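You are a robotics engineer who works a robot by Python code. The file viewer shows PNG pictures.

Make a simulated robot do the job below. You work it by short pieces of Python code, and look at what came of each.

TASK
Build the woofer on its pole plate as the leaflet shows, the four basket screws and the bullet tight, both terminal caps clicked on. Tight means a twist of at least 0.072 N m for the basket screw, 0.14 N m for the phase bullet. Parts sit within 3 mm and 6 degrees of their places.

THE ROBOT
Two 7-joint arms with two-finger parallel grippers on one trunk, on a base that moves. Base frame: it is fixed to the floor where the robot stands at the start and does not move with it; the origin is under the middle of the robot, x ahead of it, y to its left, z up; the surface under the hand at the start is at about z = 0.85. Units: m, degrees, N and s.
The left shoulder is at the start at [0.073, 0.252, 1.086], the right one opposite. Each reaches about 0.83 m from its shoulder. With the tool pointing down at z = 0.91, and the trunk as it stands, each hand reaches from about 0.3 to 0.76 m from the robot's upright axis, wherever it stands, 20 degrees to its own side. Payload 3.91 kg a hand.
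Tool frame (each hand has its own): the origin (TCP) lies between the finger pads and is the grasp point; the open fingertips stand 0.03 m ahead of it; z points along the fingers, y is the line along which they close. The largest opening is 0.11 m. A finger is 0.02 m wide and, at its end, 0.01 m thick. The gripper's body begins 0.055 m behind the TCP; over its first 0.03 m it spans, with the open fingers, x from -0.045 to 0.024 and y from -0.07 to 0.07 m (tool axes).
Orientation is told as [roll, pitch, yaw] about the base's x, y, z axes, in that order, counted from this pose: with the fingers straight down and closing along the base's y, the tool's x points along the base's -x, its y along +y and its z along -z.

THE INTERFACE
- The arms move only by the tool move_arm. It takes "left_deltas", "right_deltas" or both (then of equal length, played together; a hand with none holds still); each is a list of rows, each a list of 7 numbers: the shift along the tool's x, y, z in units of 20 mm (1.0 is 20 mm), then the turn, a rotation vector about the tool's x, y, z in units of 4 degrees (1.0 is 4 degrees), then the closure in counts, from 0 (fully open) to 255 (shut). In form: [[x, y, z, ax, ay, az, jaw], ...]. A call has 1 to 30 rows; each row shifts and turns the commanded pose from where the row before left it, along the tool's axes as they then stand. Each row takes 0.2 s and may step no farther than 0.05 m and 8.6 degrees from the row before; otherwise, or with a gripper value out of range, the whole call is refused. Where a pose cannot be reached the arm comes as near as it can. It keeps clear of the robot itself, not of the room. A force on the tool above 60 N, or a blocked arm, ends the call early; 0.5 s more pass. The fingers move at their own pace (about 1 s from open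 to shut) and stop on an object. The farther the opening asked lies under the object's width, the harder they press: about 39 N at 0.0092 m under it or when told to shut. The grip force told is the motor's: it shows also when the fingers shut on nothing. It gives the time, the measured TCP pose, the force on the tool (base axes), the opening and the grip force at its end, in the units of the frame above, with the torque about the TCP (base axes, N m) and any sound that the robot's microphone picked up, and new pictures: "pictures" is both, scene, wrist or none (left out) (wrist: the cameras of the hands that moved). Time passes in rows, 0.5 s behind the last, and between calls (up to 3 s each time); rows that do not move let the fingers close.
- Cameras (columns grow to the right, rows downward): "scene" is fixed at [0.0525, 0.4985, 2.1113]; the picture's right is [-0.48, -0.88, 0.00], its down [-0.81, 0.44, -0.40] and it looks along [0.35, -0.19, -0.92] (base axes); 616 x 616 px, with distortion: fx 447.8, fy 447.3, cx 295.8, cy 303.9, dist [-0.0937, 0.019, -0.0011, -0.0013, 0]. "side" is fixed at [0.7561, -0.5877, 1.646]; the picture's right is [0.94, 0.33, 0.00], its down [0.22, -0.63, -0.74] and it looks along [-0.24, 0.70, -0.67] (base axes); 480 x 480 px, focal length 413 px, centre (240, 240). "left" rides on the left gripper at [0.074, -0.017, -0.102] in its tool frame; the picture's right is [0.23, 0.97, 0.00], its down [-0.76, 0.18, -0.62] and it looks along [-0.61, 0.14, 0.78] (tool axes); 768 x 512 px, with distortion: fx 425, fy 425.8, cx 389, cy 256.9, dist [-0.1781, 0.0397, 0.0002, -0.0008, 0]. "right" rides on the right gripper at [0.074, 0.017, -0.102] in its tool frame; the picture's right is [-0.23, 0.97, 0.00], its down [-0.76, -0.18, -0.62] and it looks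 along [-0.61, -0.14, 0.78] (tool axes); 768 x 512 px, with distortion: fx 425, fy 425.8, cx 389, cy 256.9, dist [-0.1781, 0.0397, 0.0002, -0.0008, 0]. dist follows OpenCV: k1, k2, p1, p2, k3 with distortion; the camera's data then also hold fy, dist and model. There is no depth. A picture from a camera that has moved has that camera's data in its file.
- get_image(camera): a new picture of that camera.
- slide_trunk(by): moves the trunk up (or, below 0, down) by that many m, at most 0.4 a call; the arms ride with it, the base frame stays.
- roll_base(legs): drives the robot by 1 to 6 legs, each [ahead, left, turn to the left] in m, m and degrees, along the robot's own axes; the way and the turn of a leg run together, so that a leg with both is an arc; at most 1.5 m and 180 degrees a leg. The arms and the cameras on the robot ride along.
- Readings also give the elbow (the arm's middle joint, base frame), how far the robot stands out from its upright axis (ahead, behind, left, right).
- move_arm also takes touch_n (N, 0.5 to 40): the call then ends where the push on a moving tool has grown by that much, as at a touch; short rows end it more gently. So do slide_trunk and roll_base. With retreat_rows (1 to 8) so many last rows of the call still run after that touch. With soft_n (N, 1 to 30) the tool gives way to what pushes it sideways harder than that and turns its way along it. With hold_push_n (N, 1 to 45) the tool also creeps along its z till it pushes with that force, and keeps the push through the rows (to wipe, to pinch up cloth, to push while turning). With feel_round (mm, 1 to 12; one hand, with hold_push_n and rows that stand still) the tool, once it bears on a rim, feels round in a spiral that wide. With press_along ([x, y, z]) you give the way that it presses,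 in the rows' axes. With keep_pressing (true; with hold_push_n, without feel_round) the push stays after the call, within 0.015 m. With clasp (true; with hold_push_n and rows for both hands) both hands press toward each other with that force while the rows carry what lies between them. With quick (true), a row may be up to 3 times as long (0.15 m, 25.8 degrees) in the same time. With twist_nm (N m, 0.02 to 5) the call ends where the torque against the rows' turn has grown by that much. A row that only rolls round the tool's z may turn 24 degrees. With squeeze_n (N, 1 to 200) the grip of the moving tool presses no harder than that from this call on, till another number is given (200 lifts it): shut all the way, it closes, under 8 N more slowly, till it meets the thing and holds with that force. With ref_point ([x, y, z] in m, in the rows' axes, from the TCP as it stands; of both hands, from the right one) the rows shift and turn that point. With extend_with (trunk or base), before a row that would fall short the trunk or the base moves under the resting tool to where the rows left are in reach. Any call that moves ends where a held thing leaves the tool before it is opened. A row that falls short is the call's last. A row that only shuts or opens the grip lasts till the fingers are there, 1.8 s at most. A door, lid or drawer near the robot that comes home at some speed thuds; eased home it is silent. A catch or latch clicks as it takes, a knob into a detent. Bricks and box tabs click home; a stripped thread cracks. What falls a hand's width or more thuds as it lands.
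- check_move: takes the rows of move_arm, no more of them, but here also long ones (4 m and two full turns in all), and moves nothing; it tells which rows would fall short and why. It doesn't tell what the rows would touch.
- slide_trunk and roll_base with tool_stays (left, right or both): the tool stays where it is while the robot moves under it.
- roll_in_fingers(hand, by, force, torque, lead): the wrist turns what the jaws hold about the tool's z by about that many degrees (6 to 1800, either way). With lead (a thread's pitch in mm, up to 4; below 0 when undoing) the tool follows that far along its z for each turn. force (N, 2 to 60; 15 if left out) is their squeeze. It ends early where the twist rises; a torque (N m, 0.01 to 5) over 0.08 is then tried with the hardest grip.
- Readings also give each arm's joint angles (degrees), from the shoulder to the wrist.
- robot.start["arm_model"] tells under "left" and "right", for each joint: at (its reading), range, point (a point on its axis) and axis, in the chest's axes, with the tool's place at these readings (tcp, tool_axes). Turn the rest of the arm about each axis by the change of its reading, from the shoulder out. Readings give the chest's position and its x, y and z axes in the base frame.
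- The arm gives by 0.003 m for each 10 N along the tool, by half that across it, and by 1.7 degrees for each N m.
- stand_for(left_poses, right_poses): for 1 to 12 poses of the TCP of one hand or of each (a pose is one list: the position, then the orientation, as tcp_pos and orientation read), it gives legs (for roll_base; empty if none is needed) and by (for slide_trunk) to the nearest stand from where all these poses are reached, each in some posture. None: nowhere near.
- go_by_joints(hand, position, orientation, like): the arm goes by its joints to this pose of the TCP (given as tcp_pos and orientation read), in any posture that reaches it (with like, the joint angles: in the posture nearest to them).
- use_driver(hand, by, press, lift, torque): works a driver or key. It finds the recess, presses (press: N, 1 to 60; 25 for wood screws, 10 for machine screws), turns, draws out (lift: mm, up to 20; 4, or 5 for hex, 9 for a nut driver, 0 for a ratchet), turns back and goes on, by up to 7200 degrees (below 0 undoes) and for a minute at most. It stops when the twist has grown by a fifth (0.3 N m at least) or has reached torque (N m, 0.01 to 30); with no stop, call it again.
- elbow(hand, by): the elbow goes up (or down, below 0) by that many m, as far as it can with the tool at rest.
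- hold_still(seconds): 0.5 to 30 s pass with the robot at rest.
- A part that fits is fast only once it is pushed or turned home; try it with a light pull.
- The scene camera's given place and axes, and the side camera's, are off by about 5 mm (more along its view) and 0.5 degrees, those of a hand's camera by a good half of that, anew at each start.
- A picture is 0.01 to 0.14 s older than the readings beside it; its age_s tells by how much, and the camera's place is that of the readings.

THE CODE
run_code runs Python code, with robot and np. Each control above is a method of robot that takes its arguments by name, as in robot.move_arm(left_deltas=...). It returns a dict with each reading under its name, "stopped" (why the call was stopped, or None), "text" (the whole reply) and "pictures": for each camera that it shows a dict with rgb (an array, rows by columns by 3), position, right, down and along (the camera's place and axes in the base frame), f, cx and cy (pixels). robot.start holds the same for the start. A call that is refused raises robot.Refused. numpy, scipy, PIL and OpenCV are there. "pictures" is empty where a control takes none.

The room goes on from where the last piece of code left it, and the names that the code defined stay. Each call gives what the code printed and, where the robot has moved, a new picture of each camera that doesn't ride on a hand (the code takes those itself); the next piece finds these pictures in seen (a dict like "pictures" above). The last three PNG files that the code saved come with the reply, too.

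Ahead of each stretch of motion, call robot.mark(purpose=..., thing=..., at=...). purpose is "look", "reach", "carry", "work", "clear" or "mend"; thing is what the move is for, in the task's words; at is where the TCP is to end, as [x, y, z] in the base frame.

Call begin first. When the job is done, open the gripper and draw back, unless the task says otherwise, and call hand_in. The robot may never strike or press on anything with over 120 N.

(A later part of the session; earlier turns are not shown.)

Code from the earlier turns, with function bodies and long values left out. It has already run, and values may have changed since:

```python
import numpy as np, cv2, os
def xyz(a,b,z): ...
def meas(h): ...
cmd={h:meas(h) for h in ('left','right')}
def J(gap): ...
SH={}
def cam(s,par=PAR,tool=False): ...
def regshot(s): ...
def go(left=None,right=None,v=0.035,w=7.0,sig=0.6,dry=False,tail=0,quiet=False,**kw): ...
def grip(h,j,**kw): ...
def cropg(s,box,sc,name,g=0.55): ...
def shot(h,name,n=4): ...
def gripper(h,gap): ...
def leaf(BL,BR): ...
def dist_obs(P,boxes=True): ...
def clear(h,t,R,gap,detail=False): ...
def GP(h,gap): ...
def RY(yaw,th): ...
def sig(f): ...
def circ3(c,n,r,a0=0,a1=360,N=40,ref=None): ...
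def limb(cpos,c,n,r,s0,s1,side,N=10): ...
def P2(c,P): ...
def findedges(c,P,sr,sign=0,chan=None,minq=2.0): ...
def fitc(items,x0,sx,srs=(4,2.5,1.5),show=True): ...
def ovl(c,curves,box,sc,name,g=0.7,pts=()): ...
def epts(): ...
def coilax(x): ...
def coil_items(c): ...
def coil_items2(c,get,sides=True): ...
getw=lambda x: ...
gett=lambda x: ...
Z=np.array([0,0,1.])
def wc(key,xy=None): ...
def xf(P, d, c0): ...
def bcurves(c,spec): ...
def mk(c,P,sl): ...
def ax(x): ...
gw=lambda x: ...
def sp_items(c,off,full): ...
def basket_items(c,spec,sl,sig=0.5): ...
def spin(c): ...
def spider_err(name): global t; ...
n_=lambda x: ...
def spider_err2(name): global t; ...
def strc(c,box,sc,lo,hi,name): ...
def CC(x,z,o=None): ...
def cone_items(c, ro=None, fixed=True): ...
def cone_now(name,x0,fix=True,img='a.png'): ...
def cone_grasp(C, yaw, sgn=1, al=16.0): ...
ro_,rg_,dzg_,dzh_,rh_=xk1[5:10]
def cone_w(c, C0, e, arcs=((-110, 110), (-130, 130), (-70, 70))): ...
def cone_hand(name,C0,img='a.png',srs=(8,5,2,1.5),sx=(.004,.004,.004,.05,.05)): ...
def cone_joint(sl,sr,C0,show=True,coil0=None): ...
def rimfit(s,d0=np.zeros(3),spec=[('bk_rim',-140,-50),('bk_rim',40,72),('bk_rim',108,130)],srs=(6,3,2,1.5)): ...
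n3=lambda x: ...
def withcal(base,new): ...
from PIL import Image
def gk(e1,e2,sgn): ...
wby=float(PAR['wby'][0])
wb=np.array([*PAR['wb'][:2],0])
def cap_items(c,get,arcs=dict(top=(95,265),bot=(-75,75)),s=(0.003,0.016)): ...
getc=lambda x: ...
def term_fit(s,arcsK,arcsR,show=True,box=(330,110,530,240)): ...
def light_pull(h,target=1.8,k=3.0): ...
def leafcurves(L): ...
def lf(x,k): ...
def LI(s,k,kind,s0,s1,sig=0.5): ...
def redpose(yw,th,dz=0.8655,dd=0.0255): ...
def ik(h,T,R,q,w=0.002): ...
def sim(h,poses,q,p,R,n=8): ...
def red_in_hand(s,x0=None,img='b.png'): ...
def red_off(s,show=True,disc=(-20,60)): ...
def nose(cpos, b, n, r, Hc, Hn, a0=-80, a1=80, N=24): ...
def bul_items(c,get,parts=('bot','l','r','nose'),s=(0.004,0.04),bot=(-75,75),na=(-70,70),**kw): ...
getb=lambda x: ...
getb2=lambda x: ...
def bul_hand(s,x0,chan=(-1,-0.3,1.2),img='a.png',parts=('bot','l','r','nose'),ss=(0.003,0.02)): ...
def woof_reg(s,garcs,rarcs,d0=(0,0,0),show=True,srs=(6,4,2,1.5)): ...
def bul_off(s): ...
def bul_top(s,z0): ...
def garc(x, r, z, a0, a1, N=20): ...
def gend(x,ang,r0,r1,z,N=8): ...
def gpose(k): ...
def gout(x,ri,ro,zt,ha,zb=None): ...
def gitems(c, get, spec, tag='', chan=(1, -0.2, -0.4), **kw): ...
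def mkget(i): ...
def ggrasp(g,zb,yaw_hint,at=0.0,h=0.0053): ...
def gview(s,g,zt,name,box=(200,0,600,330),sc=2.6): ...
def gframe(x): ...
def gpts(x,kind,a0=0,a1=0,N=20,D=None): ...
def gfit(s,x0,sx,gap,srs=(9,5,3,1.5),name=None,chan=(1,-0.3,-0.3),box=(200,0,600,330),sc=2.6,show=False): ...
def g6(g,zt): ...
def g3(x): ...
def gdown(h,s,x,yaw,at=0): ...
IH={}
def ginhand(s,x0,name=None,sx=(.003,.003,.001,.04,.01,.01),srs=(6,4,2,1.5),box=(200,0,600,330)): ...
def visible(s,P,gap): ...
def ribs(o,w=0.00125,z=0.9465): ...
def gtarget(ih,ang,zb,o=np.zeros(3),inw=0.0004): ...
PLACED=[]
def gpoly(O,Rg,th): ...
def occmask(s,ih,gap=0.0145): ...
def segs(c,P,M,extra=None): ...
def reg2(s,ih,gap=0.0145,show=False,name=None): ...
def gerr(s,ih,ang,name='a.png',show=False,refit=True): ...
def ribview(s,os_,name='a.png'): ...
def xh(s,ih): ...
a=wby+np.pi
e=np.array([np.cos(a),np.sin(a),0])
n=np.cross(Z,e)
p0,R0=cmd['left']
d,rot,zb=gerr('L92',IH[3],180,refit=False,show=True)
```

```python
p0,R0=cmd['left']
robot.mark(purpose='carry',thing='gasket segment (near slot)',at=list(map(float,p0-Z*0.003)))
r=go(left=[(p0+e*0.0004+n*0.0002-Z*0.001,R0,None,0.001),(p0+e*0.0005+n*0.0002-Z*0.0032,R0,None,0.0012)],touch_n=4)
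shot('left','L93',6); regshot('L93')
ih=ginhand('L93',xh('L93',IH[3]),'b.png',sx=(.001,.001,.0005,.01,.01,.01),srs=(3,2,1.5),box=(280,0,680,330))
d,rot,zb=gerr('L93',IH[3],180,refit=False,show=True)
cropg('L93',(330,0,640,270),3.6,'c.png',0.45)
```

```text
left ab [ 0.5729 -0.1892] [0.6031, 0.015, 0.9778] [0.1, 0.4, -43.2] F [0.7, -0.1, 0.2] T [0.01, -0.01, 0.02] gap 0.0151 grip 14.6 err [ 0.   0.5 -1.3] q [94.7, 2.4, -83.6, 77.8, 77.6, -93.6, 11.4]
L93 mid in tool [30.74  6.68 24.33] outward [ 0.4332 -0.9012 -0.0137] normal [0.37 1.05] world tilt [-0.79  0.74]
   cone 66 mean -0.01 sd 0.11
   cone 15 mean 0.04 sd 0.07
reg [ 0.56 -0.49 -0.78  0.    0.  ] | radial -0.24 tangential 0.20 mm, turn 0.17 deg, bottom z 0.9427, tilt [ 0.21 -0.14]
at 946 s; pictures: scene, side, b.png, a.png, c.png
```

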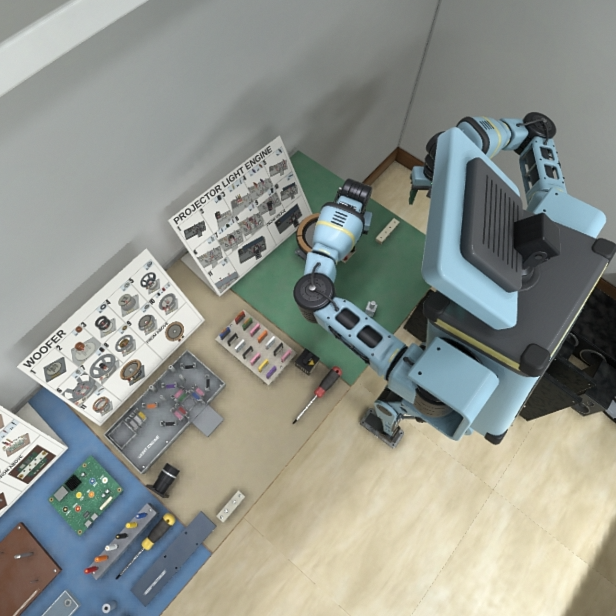

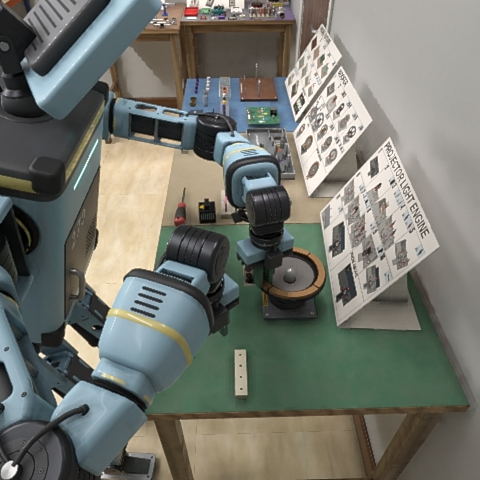

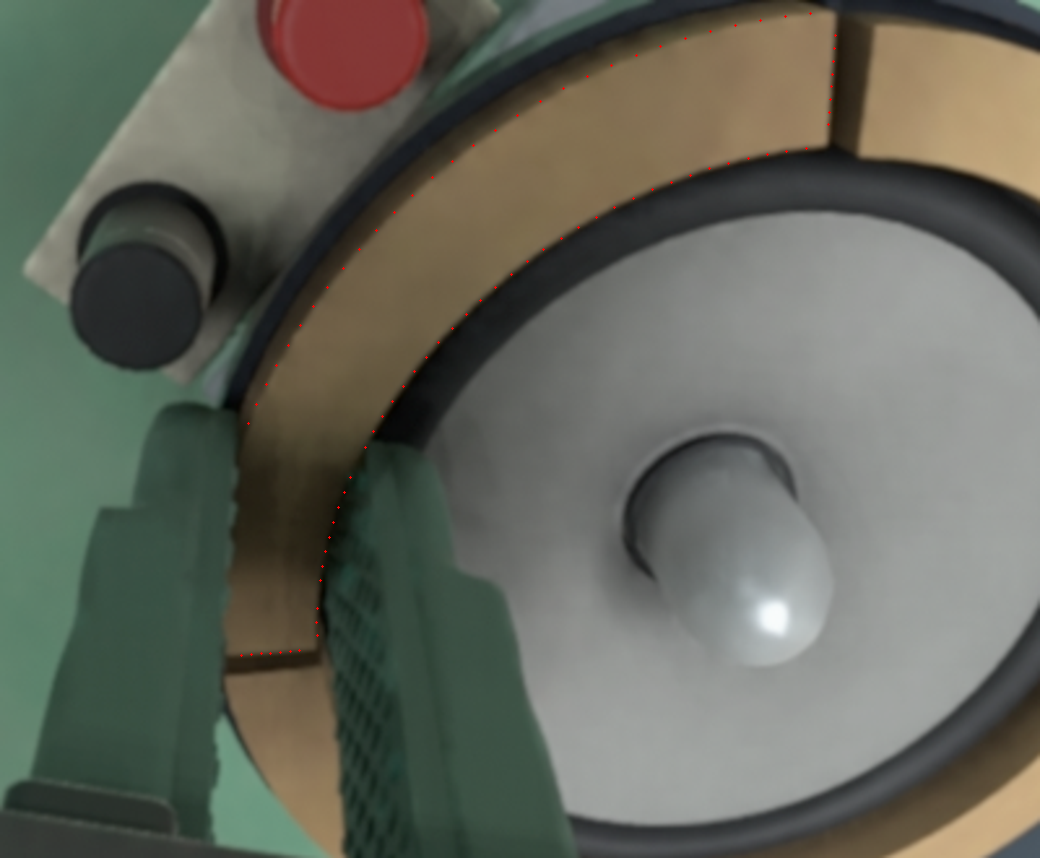

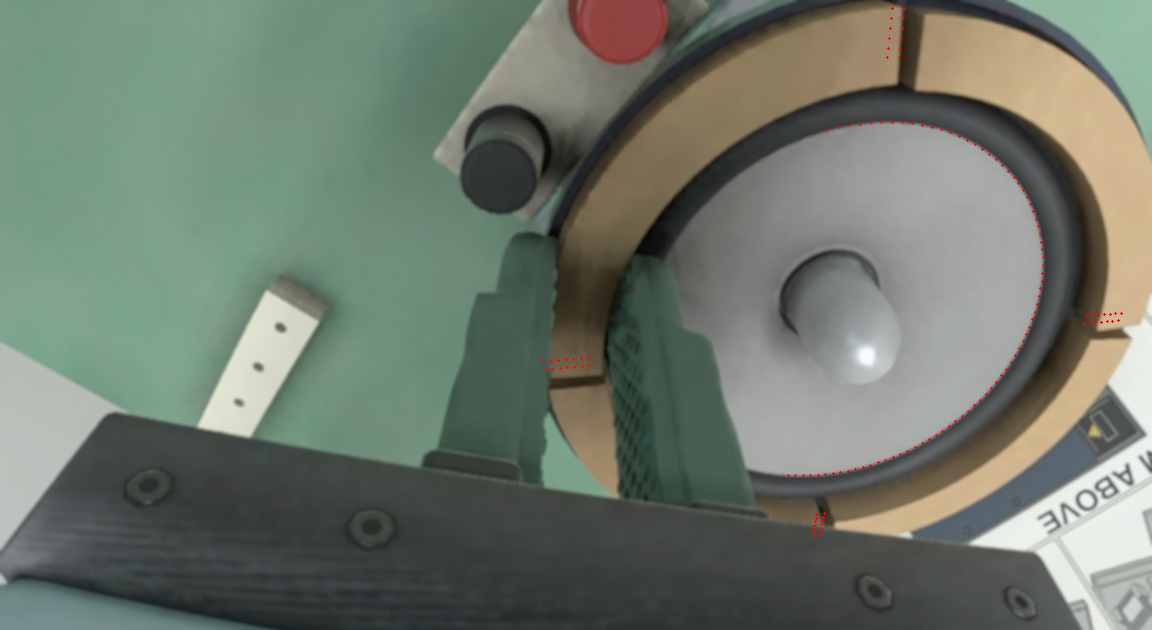

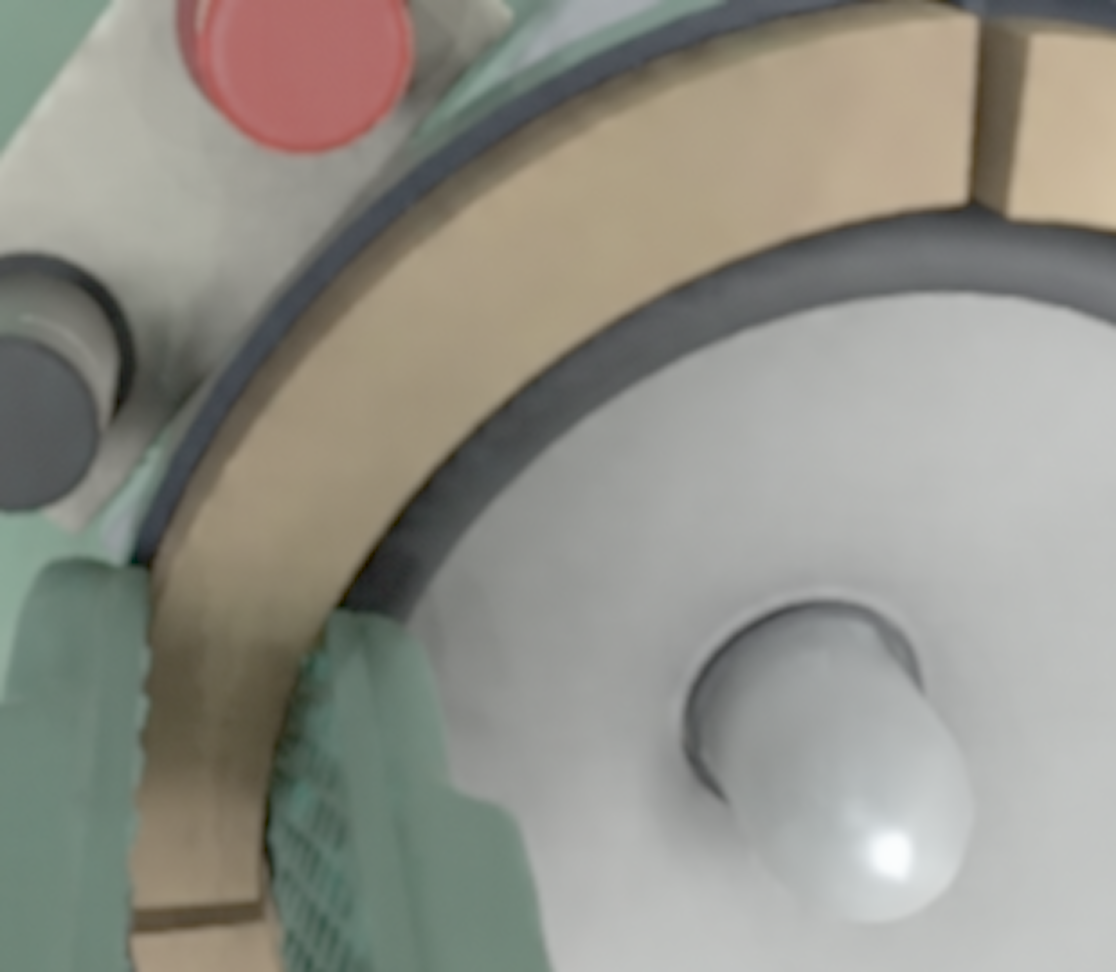

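```python
p0,R0=cmd['left']
robot.mark(purpose='clear',thing='gasket segment (near slot)',at=list(map(float,p0+Z*0.045)))
grip('left',J(0.021))
shot('left','L94',6); regshot('L94')
cropg('L94',(300,0,768,360),2.4,'a.png',0.6)
r=go(left=[(p0+Z*0.008,R0,None,0.005),(p0+Z*0.045,R0,None,0.02)])
PLACED.append(180)
shot('left','L95',8); regshot('L95')
cropg('L95',(280,0,720,330),2.6,'b.png',0.7)
```

```text
left ab [ 0.5729 -0.1892] [0.6031, 0.015, 0.9778] [-0.1, 0.5, -43.1] F [0.9, -0.1, -0.4] T [0.0, 0.02, -0.01] gap 0.0212 grip 0.1 err [ 0.   0.5 -1.3] q [94.7, 2.4, -83.6, 77.8, 77.6, -93.6, 11.4]
left ab [ 0.5736 -0.1886] [0.6036, 0.0158, 1.0242] [-0.2, 0.5, -43.1] F [-0.1, -0.8, -0.2] T [-0.02, 0.03, -0.01] gap 0.0212 grip 0.1 err [0.5 1.3 0.1] q [98.2, 2.1, -80.4, 78.3, 80.3, -97.7, 11.9]
at 949 s; pictures: scene, side, a.png, b.png
```

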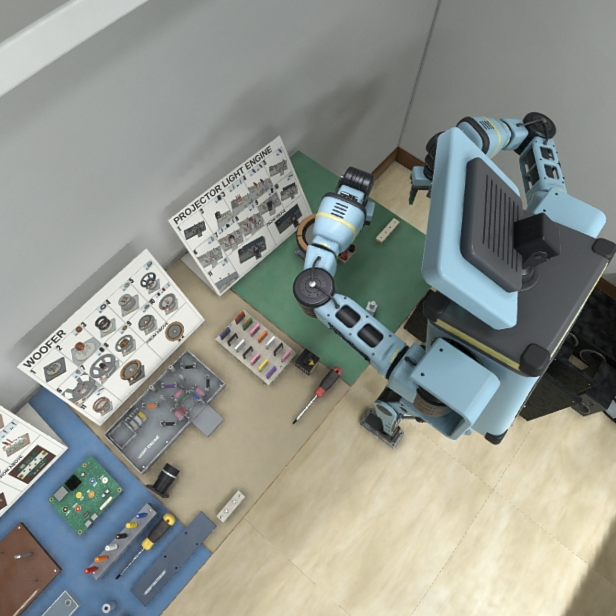

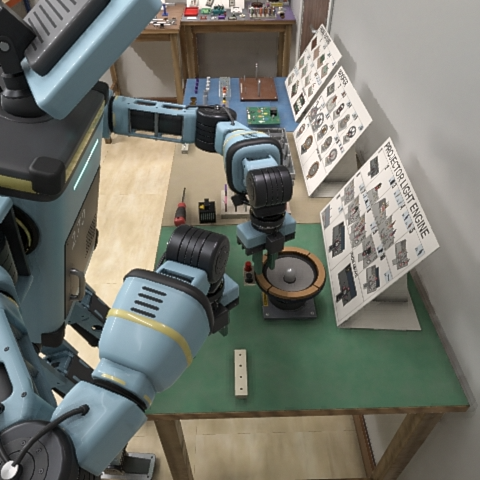

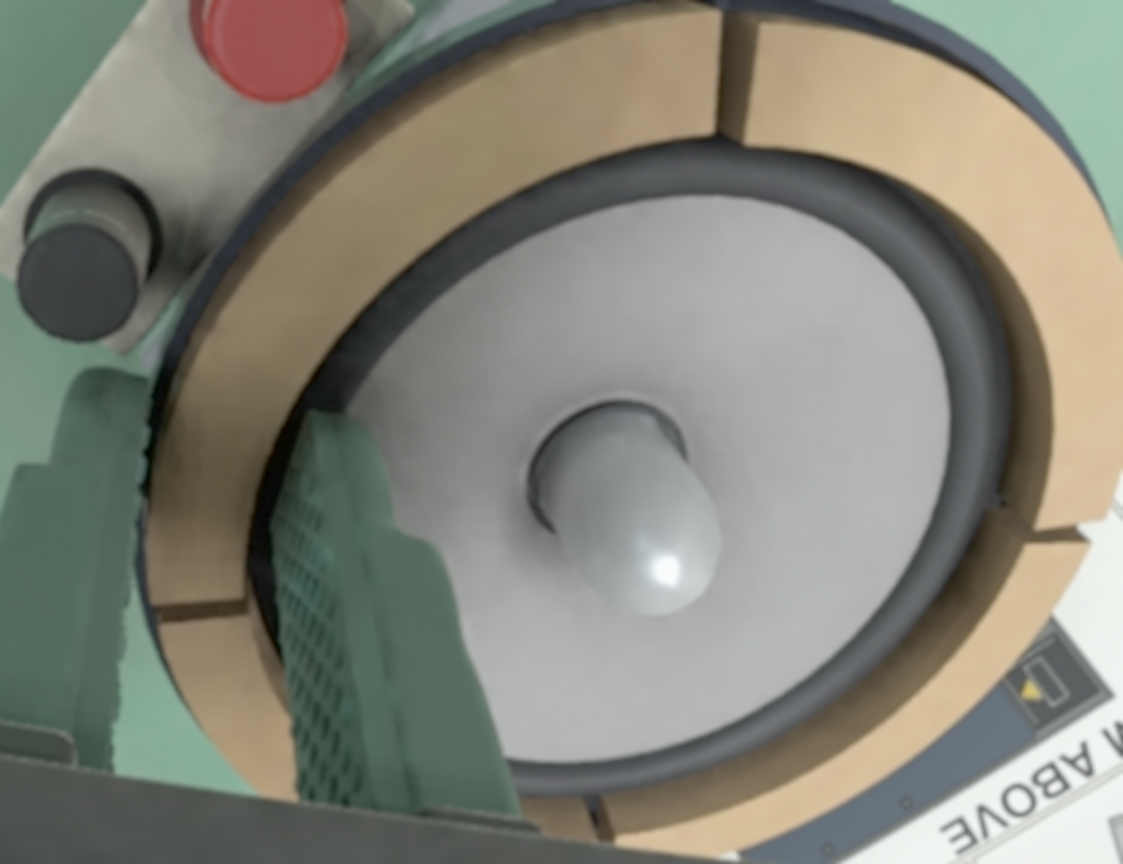

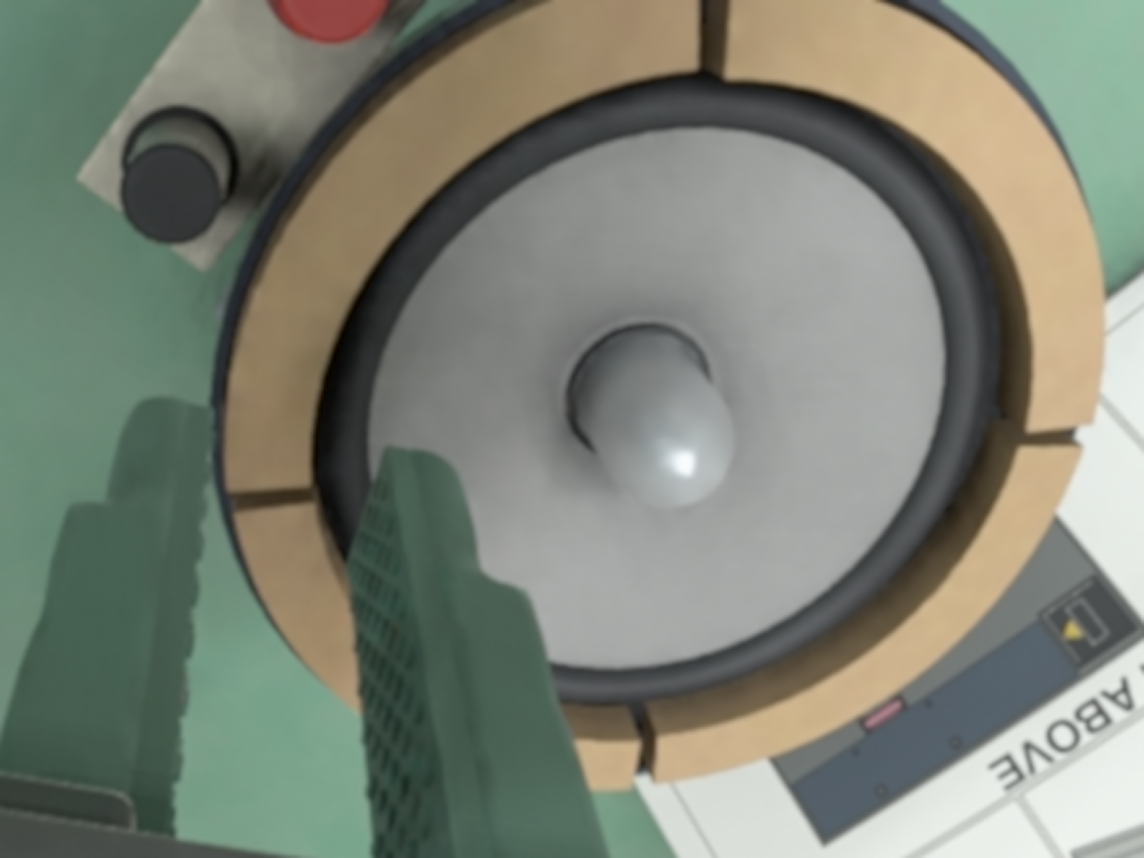

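```python
def nomx(ang,o=np.zeros(3)):
    a=wby+np.radians(ang); return np.r_[wb[:2]+o[:2]+0.0723*np.array([np.cos(a),np.sin(a)]),0.9537+o[2],a,0,0]
def gcur(x): return [gpts(x,'i',-43.2,43.2,30),gpts(x,'o',-43.2,43.2,30),gpts(x,'e',1),gpts(x,'e',-1)]
OO={}
for s in ('L94','L95'):
    OO[s]=reg2(s,IH[3],gap=0.021,show=True)[:3] if s=='L94' else None
c=cam('L95'); Pg=circ3(wb+Z*0.9431+[-0.0003,0,0],Z,rg_*1.015,0,360,140); m=visible('L95',Pg,0.021)
idx=np.where(m)[0]; its=[dict(c=c,tag='cone',fn=(lambda P:lambda x:P+x[:3])(Pg[g]),chan=(.33,.33,.33),sig=0.3) for g in np.split(idx,np.where(np.diff(idx)>1)[0]+1) if len(g)>3]
OO['L95'],_=fitc(its,[0]*3,[.003]*3,srs=(6,3,2))
print(OO)
ovl(cam('L94'),sum([gcur(nomx(a,OO['L94'])) for a in (0,90,180,270)],[]),(300,0,768,360),2.4,'a.png',g=0.7)
ovl(cam('L95'),sum([gcur(nomx(a,OO['L95'])) for a in (0,90,180,270)],[]),(340,0,720,330),3,'b.png',g=0.7)
```

```text
   cone 66 mean -0.02 sd 0.12
   cone 13 mean 0.09 sd 0.11
   cone 96 mean -0.00 sd 0.14
   cone 16 mean -0.01 sd 0.07
{'L94': array([ 0.00048536, -0.00041107, -0.00114537]), 'L95': array([-0.0002465 ,  0.00015933, -0.00038487])}
at 949 s; pictures: a.png, b.png
```

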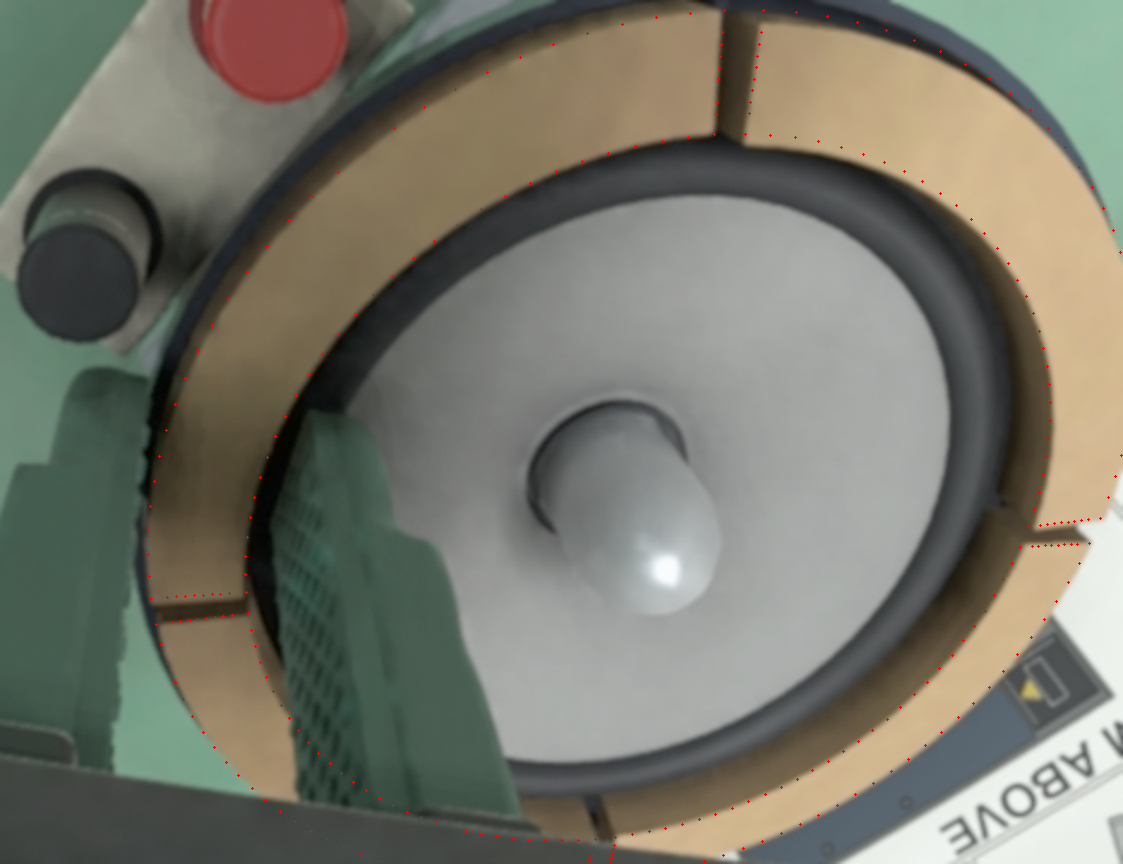

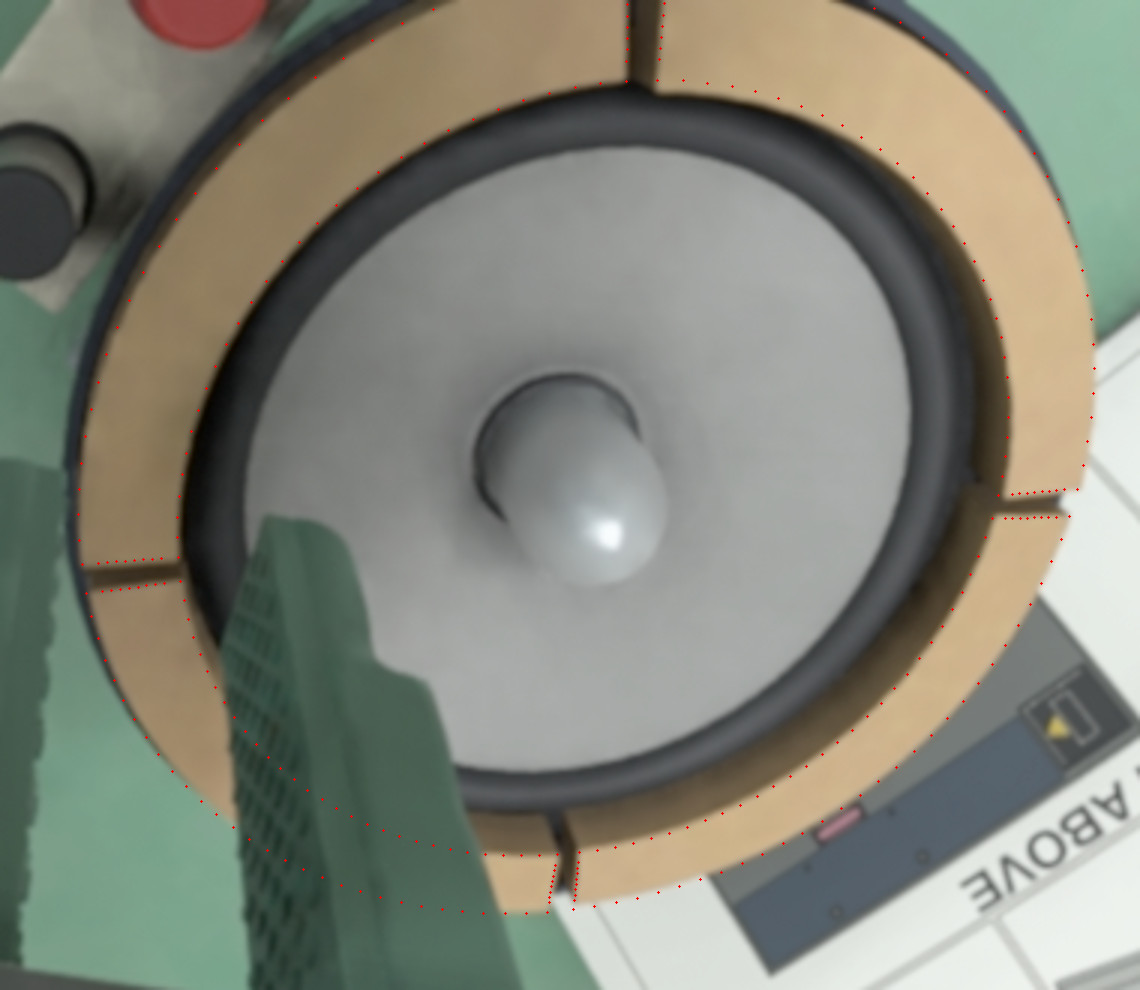

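```python
for ang in (0,90,180,270):
    its=[]
    x0=nomx(ang)
    for s in ('L94','L95'):
        c=cam(s); o6=np.r_[OO[s],0,0,0]
        for kind,args in [('i',(-41,41,42)),('o',(-41,41,42)),('e',(1,)),('e',(-1,))]:
            P=gpts(x0+o6,kind,*args); uv=P2(c,P)
            m=visible(s,P,0.021)&(uv[:,1]>5)&(uv[:,0]<762)&(uv[:,1]<310+(uv[:,0]-300)*0.11)
            idx=np.where(m)[0]
            for seg in np.split(idx,np.where(np.diff(idx)>1)[0]+1):
                if len(seg)>=3: its.append(dict(c=c,tag=kind,fn=(lambda kind,args,seg,o6:lambda y:gpts(y+o6,kind,*args)[seg])(kind,args,seg,o6),chan=(.6,.3,0),minq=1.5,sig=0.3))
    x,sd=fitc(its,x0,[.002,.002,.002,.03,.03,.03],srs=(4,2.5,1.5),show=False)
    print(ang,'offset mm',np.round((x-x0)[:3]*1000,2),'turn/tilt deg',np.round(np.degrees((x-x0)[3:]),2))
import glob,os
print(sorted(glob.glob('*.png'),key=os.path.getmtime), os.getcwd())
```

```text
0 offset mm [-1.83 -0.11  1.28] turn/tilt deg [-0.37  0.09  0.04]
90 offset mm [-0.04 -0.81  0.95] turn/tilt deg [ 1.04 -1.64 -0.24]
180 offset mm [-0.   0.1  0.6] turn/tilt deg [-0.23 -1.39 -0.24]
270 offset mm [-1.24  0.79  0.3 ] turn/tilt deg [-0.26  3.61  1.89]
['scene0.png', 'side0.png', 'left0.png', 'right0.png', 'c.png', 'a.png', 'b.png'] /workdir/runs/start0
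at 949 s; pictures: none, as the robot has not moved
```

```python
cmd['left']=meas('left'); cmd['right']=meas('right')
pl,Rl=cmd['left']; pr,Rr=cmd['right']
Tl=xyz(0.44,0.13,1.07)
WL=[(xyz(0.55,-0.15,1.055),Rl,None,0.025),(Tl,RY(-45,0),0,0.035)]
WR=[(pr,Rr,0,0.02)]
if go(left=WL,right=WR,dry=True):
    robot.mark(purpose='clear',thing='woofer',at=list(map(float,Tl)))
    r=go(left=WL,right=WR)
shot('left','L96',4); shot('right','R97',4)
Image.fromarray(SH['R97']['rgb'].astype(np.uint8)).save('a.png')
ims=[robot.get_image(camera='side')['pictures']['side']['rgb'].astype(float) for _ in range(6)]
Image.fromarray(np.mean(ims,0).astype(np.uint8)).crop((215,215,355,335)).resize((1120,960),Image.BICUBIC).save('b.png')
print([ (k,SH[k]['cam']) for k in list(SH)[:25]])
```

```text
14 rows: every row is in reach
left ab [0.4401 0.1309] [0.3702, 0.2716, 1.0706] [0.3, -0.3, -25.8] F [0.2, -0.1, -0.4] T [0.02, -0.02, -0.04] gap 0.11 grip 0.0 err [-0.2  0.9  0.6] q [97.8, 64.5, -72.5, 133.7, 94.1, -99.7, 23.5]
right ab [ 0.4613 -0.3979] [0.5684, -0.2191, 1.0565] [-0.2, 0.3, -30.2] F [0.4, -1.1, 0.7] T [0.0, -0.02, -0.04] gap 0.1099 grip 0.1 err [ 0.1 -0.2 -0.1] q [97.3, 61.3, -74.3, 129.4, -87.8, 98.7, -62.3]
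[('L0', 'left'), ('R0', 'right'), ('S0', 'scene'), ('D0', 'side'), ('L1', 'left'), ('R1', 'right'), ('S1', 'scene'), ('D1', 'side'), ('R2', 'right'), ('L2', 'left'), ('R3', 'right'), ('R4', 'right'), ('R5', 'right'), ('R6', 'right'), ('R7', 'right'), ('R8', 'right'), ('L3', 'left'), ('R9', 'right'), ('L4', 'left'), ('L5', 'left'), ('L6', 'left'), ('L7', 'left'), ('R10', 'right'), ('L8', 'left'), ('R11', 'right')]
at 952 s; pictures: scene, side, a.png, b.png
```

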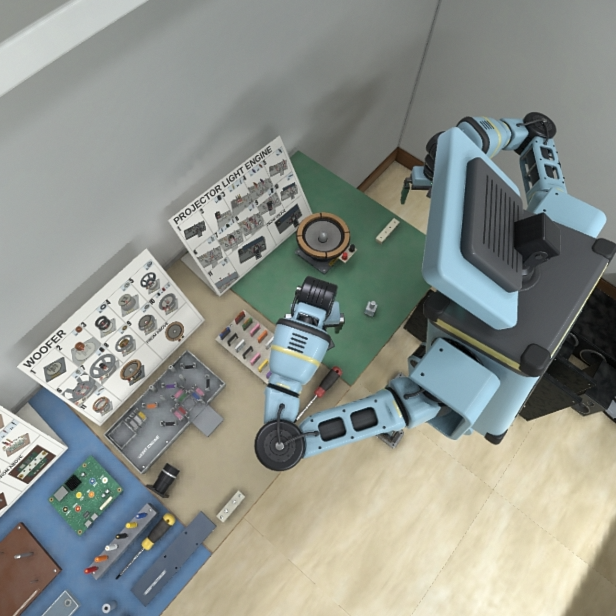

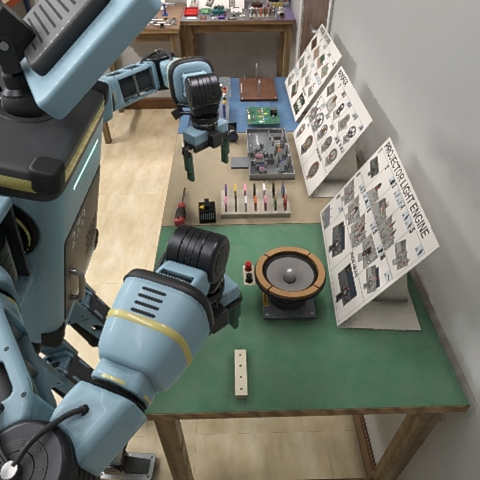

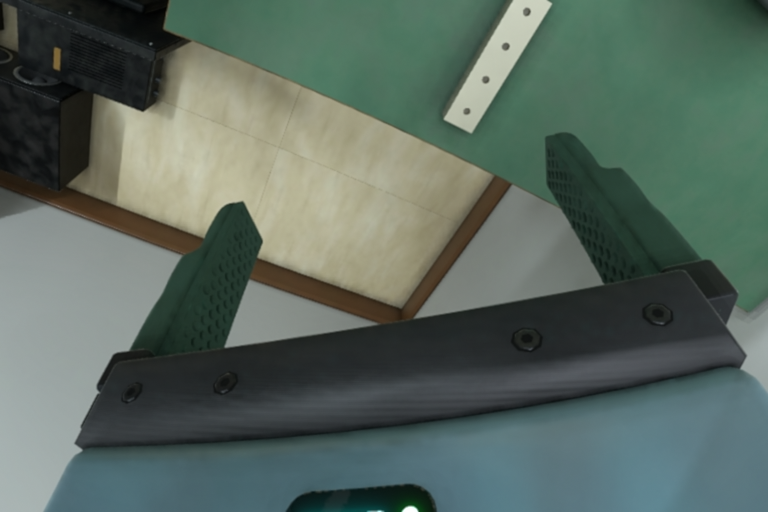

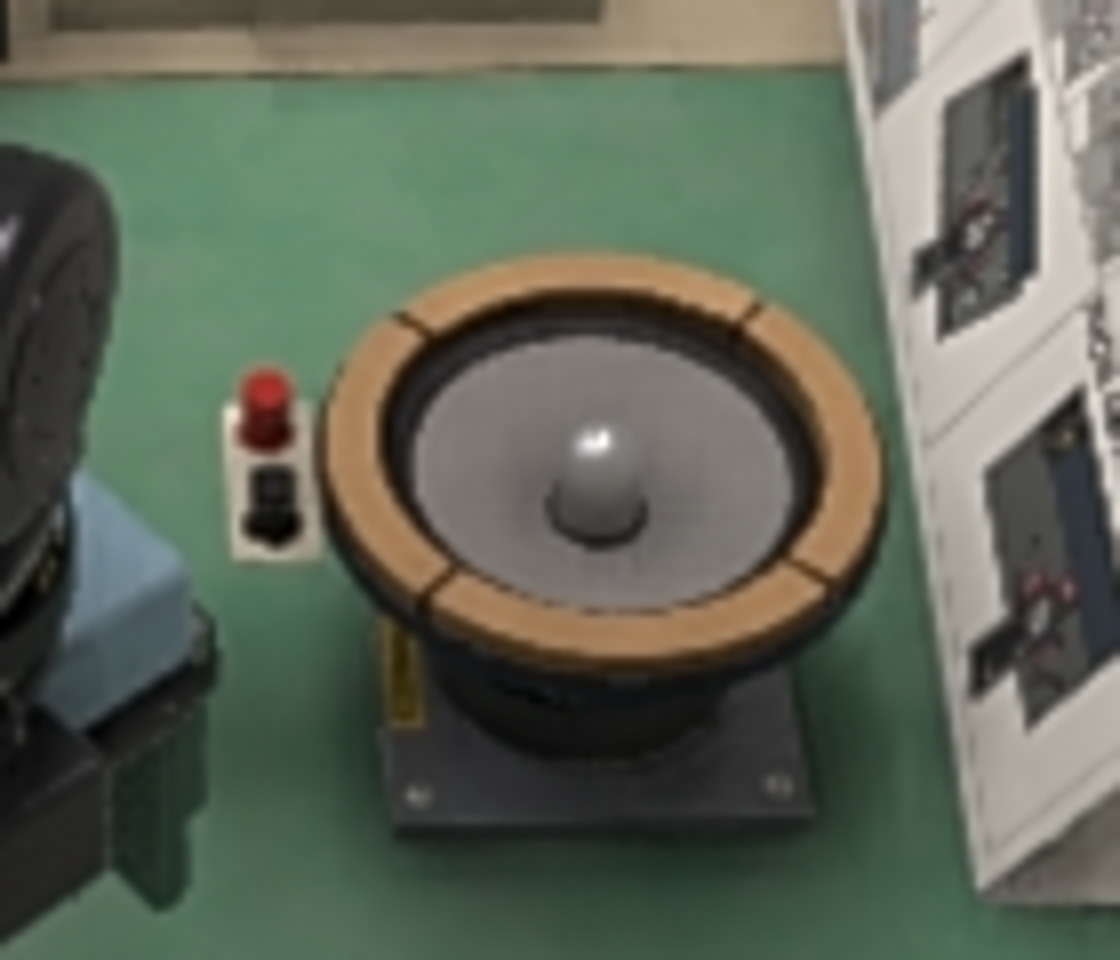

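```python
now=np.mean([robot.get_image(camera='scene')['pictures']['scene']['rgb'].astype(float) for _ in range(6)],0).astype(np.uint8)
W_=Image.new('RGB',(1380,1320))
W_.paste(Image.fromarray(SH['S0']['rgb'].astype(np.uint8)).crop((0,130,460,570)).resize((690,660),Image.LANCZOS),(0,0))
W_.paste(Image.fromarray(now).crop((0,130,460,570)).resize((690,660),Image.LANCZOS),(690,0))
nd=np.mean([robot.get_image(camera='side')['pictures']['side']['rgb'].astype(float) for _ in range(6)],0).astype(np.uint8)
W_.paste(Image.fromarray(SH['D0']['rgb'].astype(np.uint8)).crop((120,50,460,420)).resize((606,660),Image.LANCZOS),(0,660))
W_.paste(Image.fromarray(nd).crop((120,50,460,420)).resize((606,660),Image.LANCZOS),(690,660))
W_.save('a.png')
ks=['L0','R0','L1','R1','R2','L2','R3','R4','R5','R6','R7','R8']
W_=Image.new('RGB',(384*4,256*3))
for i,k in enumerate(ks): W_.paste(Image.fromarray(SH[k]['rgb'].astype(np.uint8)).resize((384,256)),(384*(i%4),256*(i//4)))
W_.save('b.png')
```

```text
at 952 s; pictures: a.png, b.png
```

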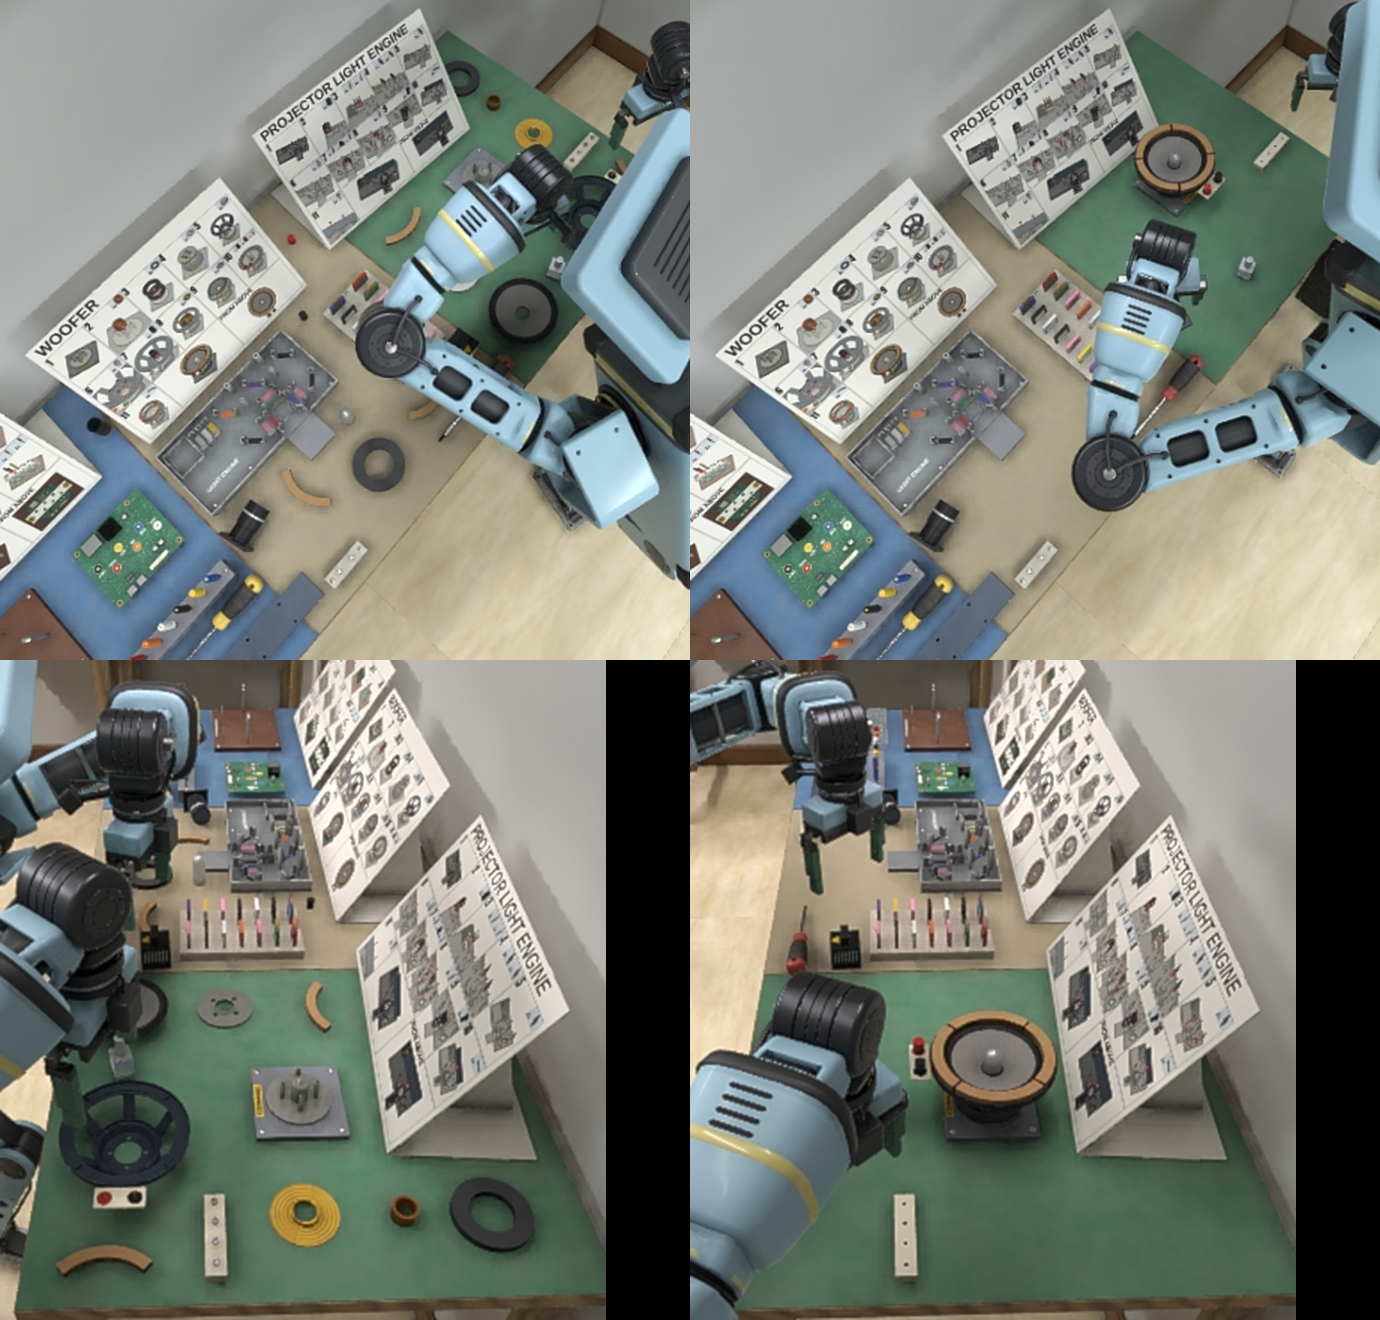

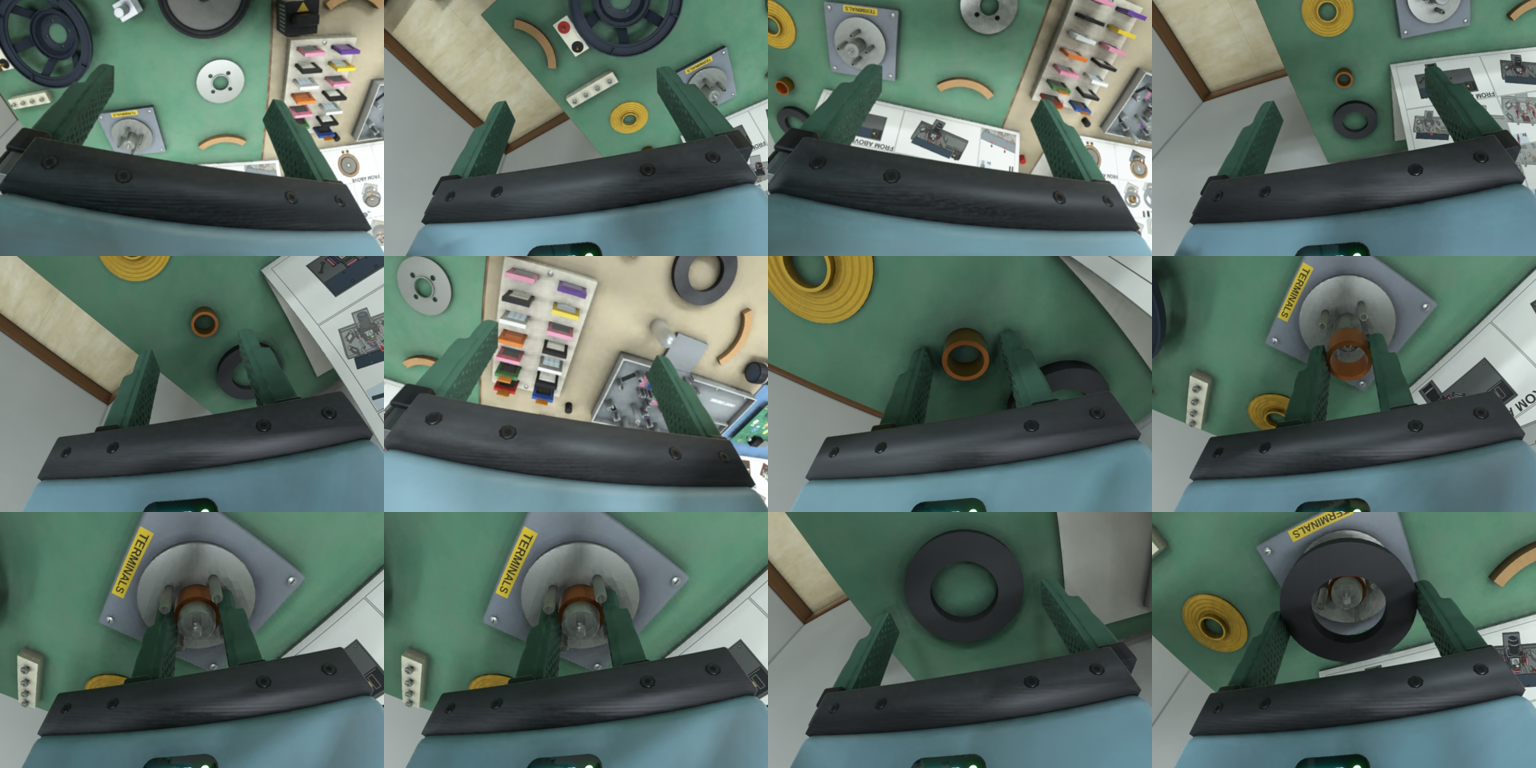

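Request:
hand_in()

```text
Handed in.
```

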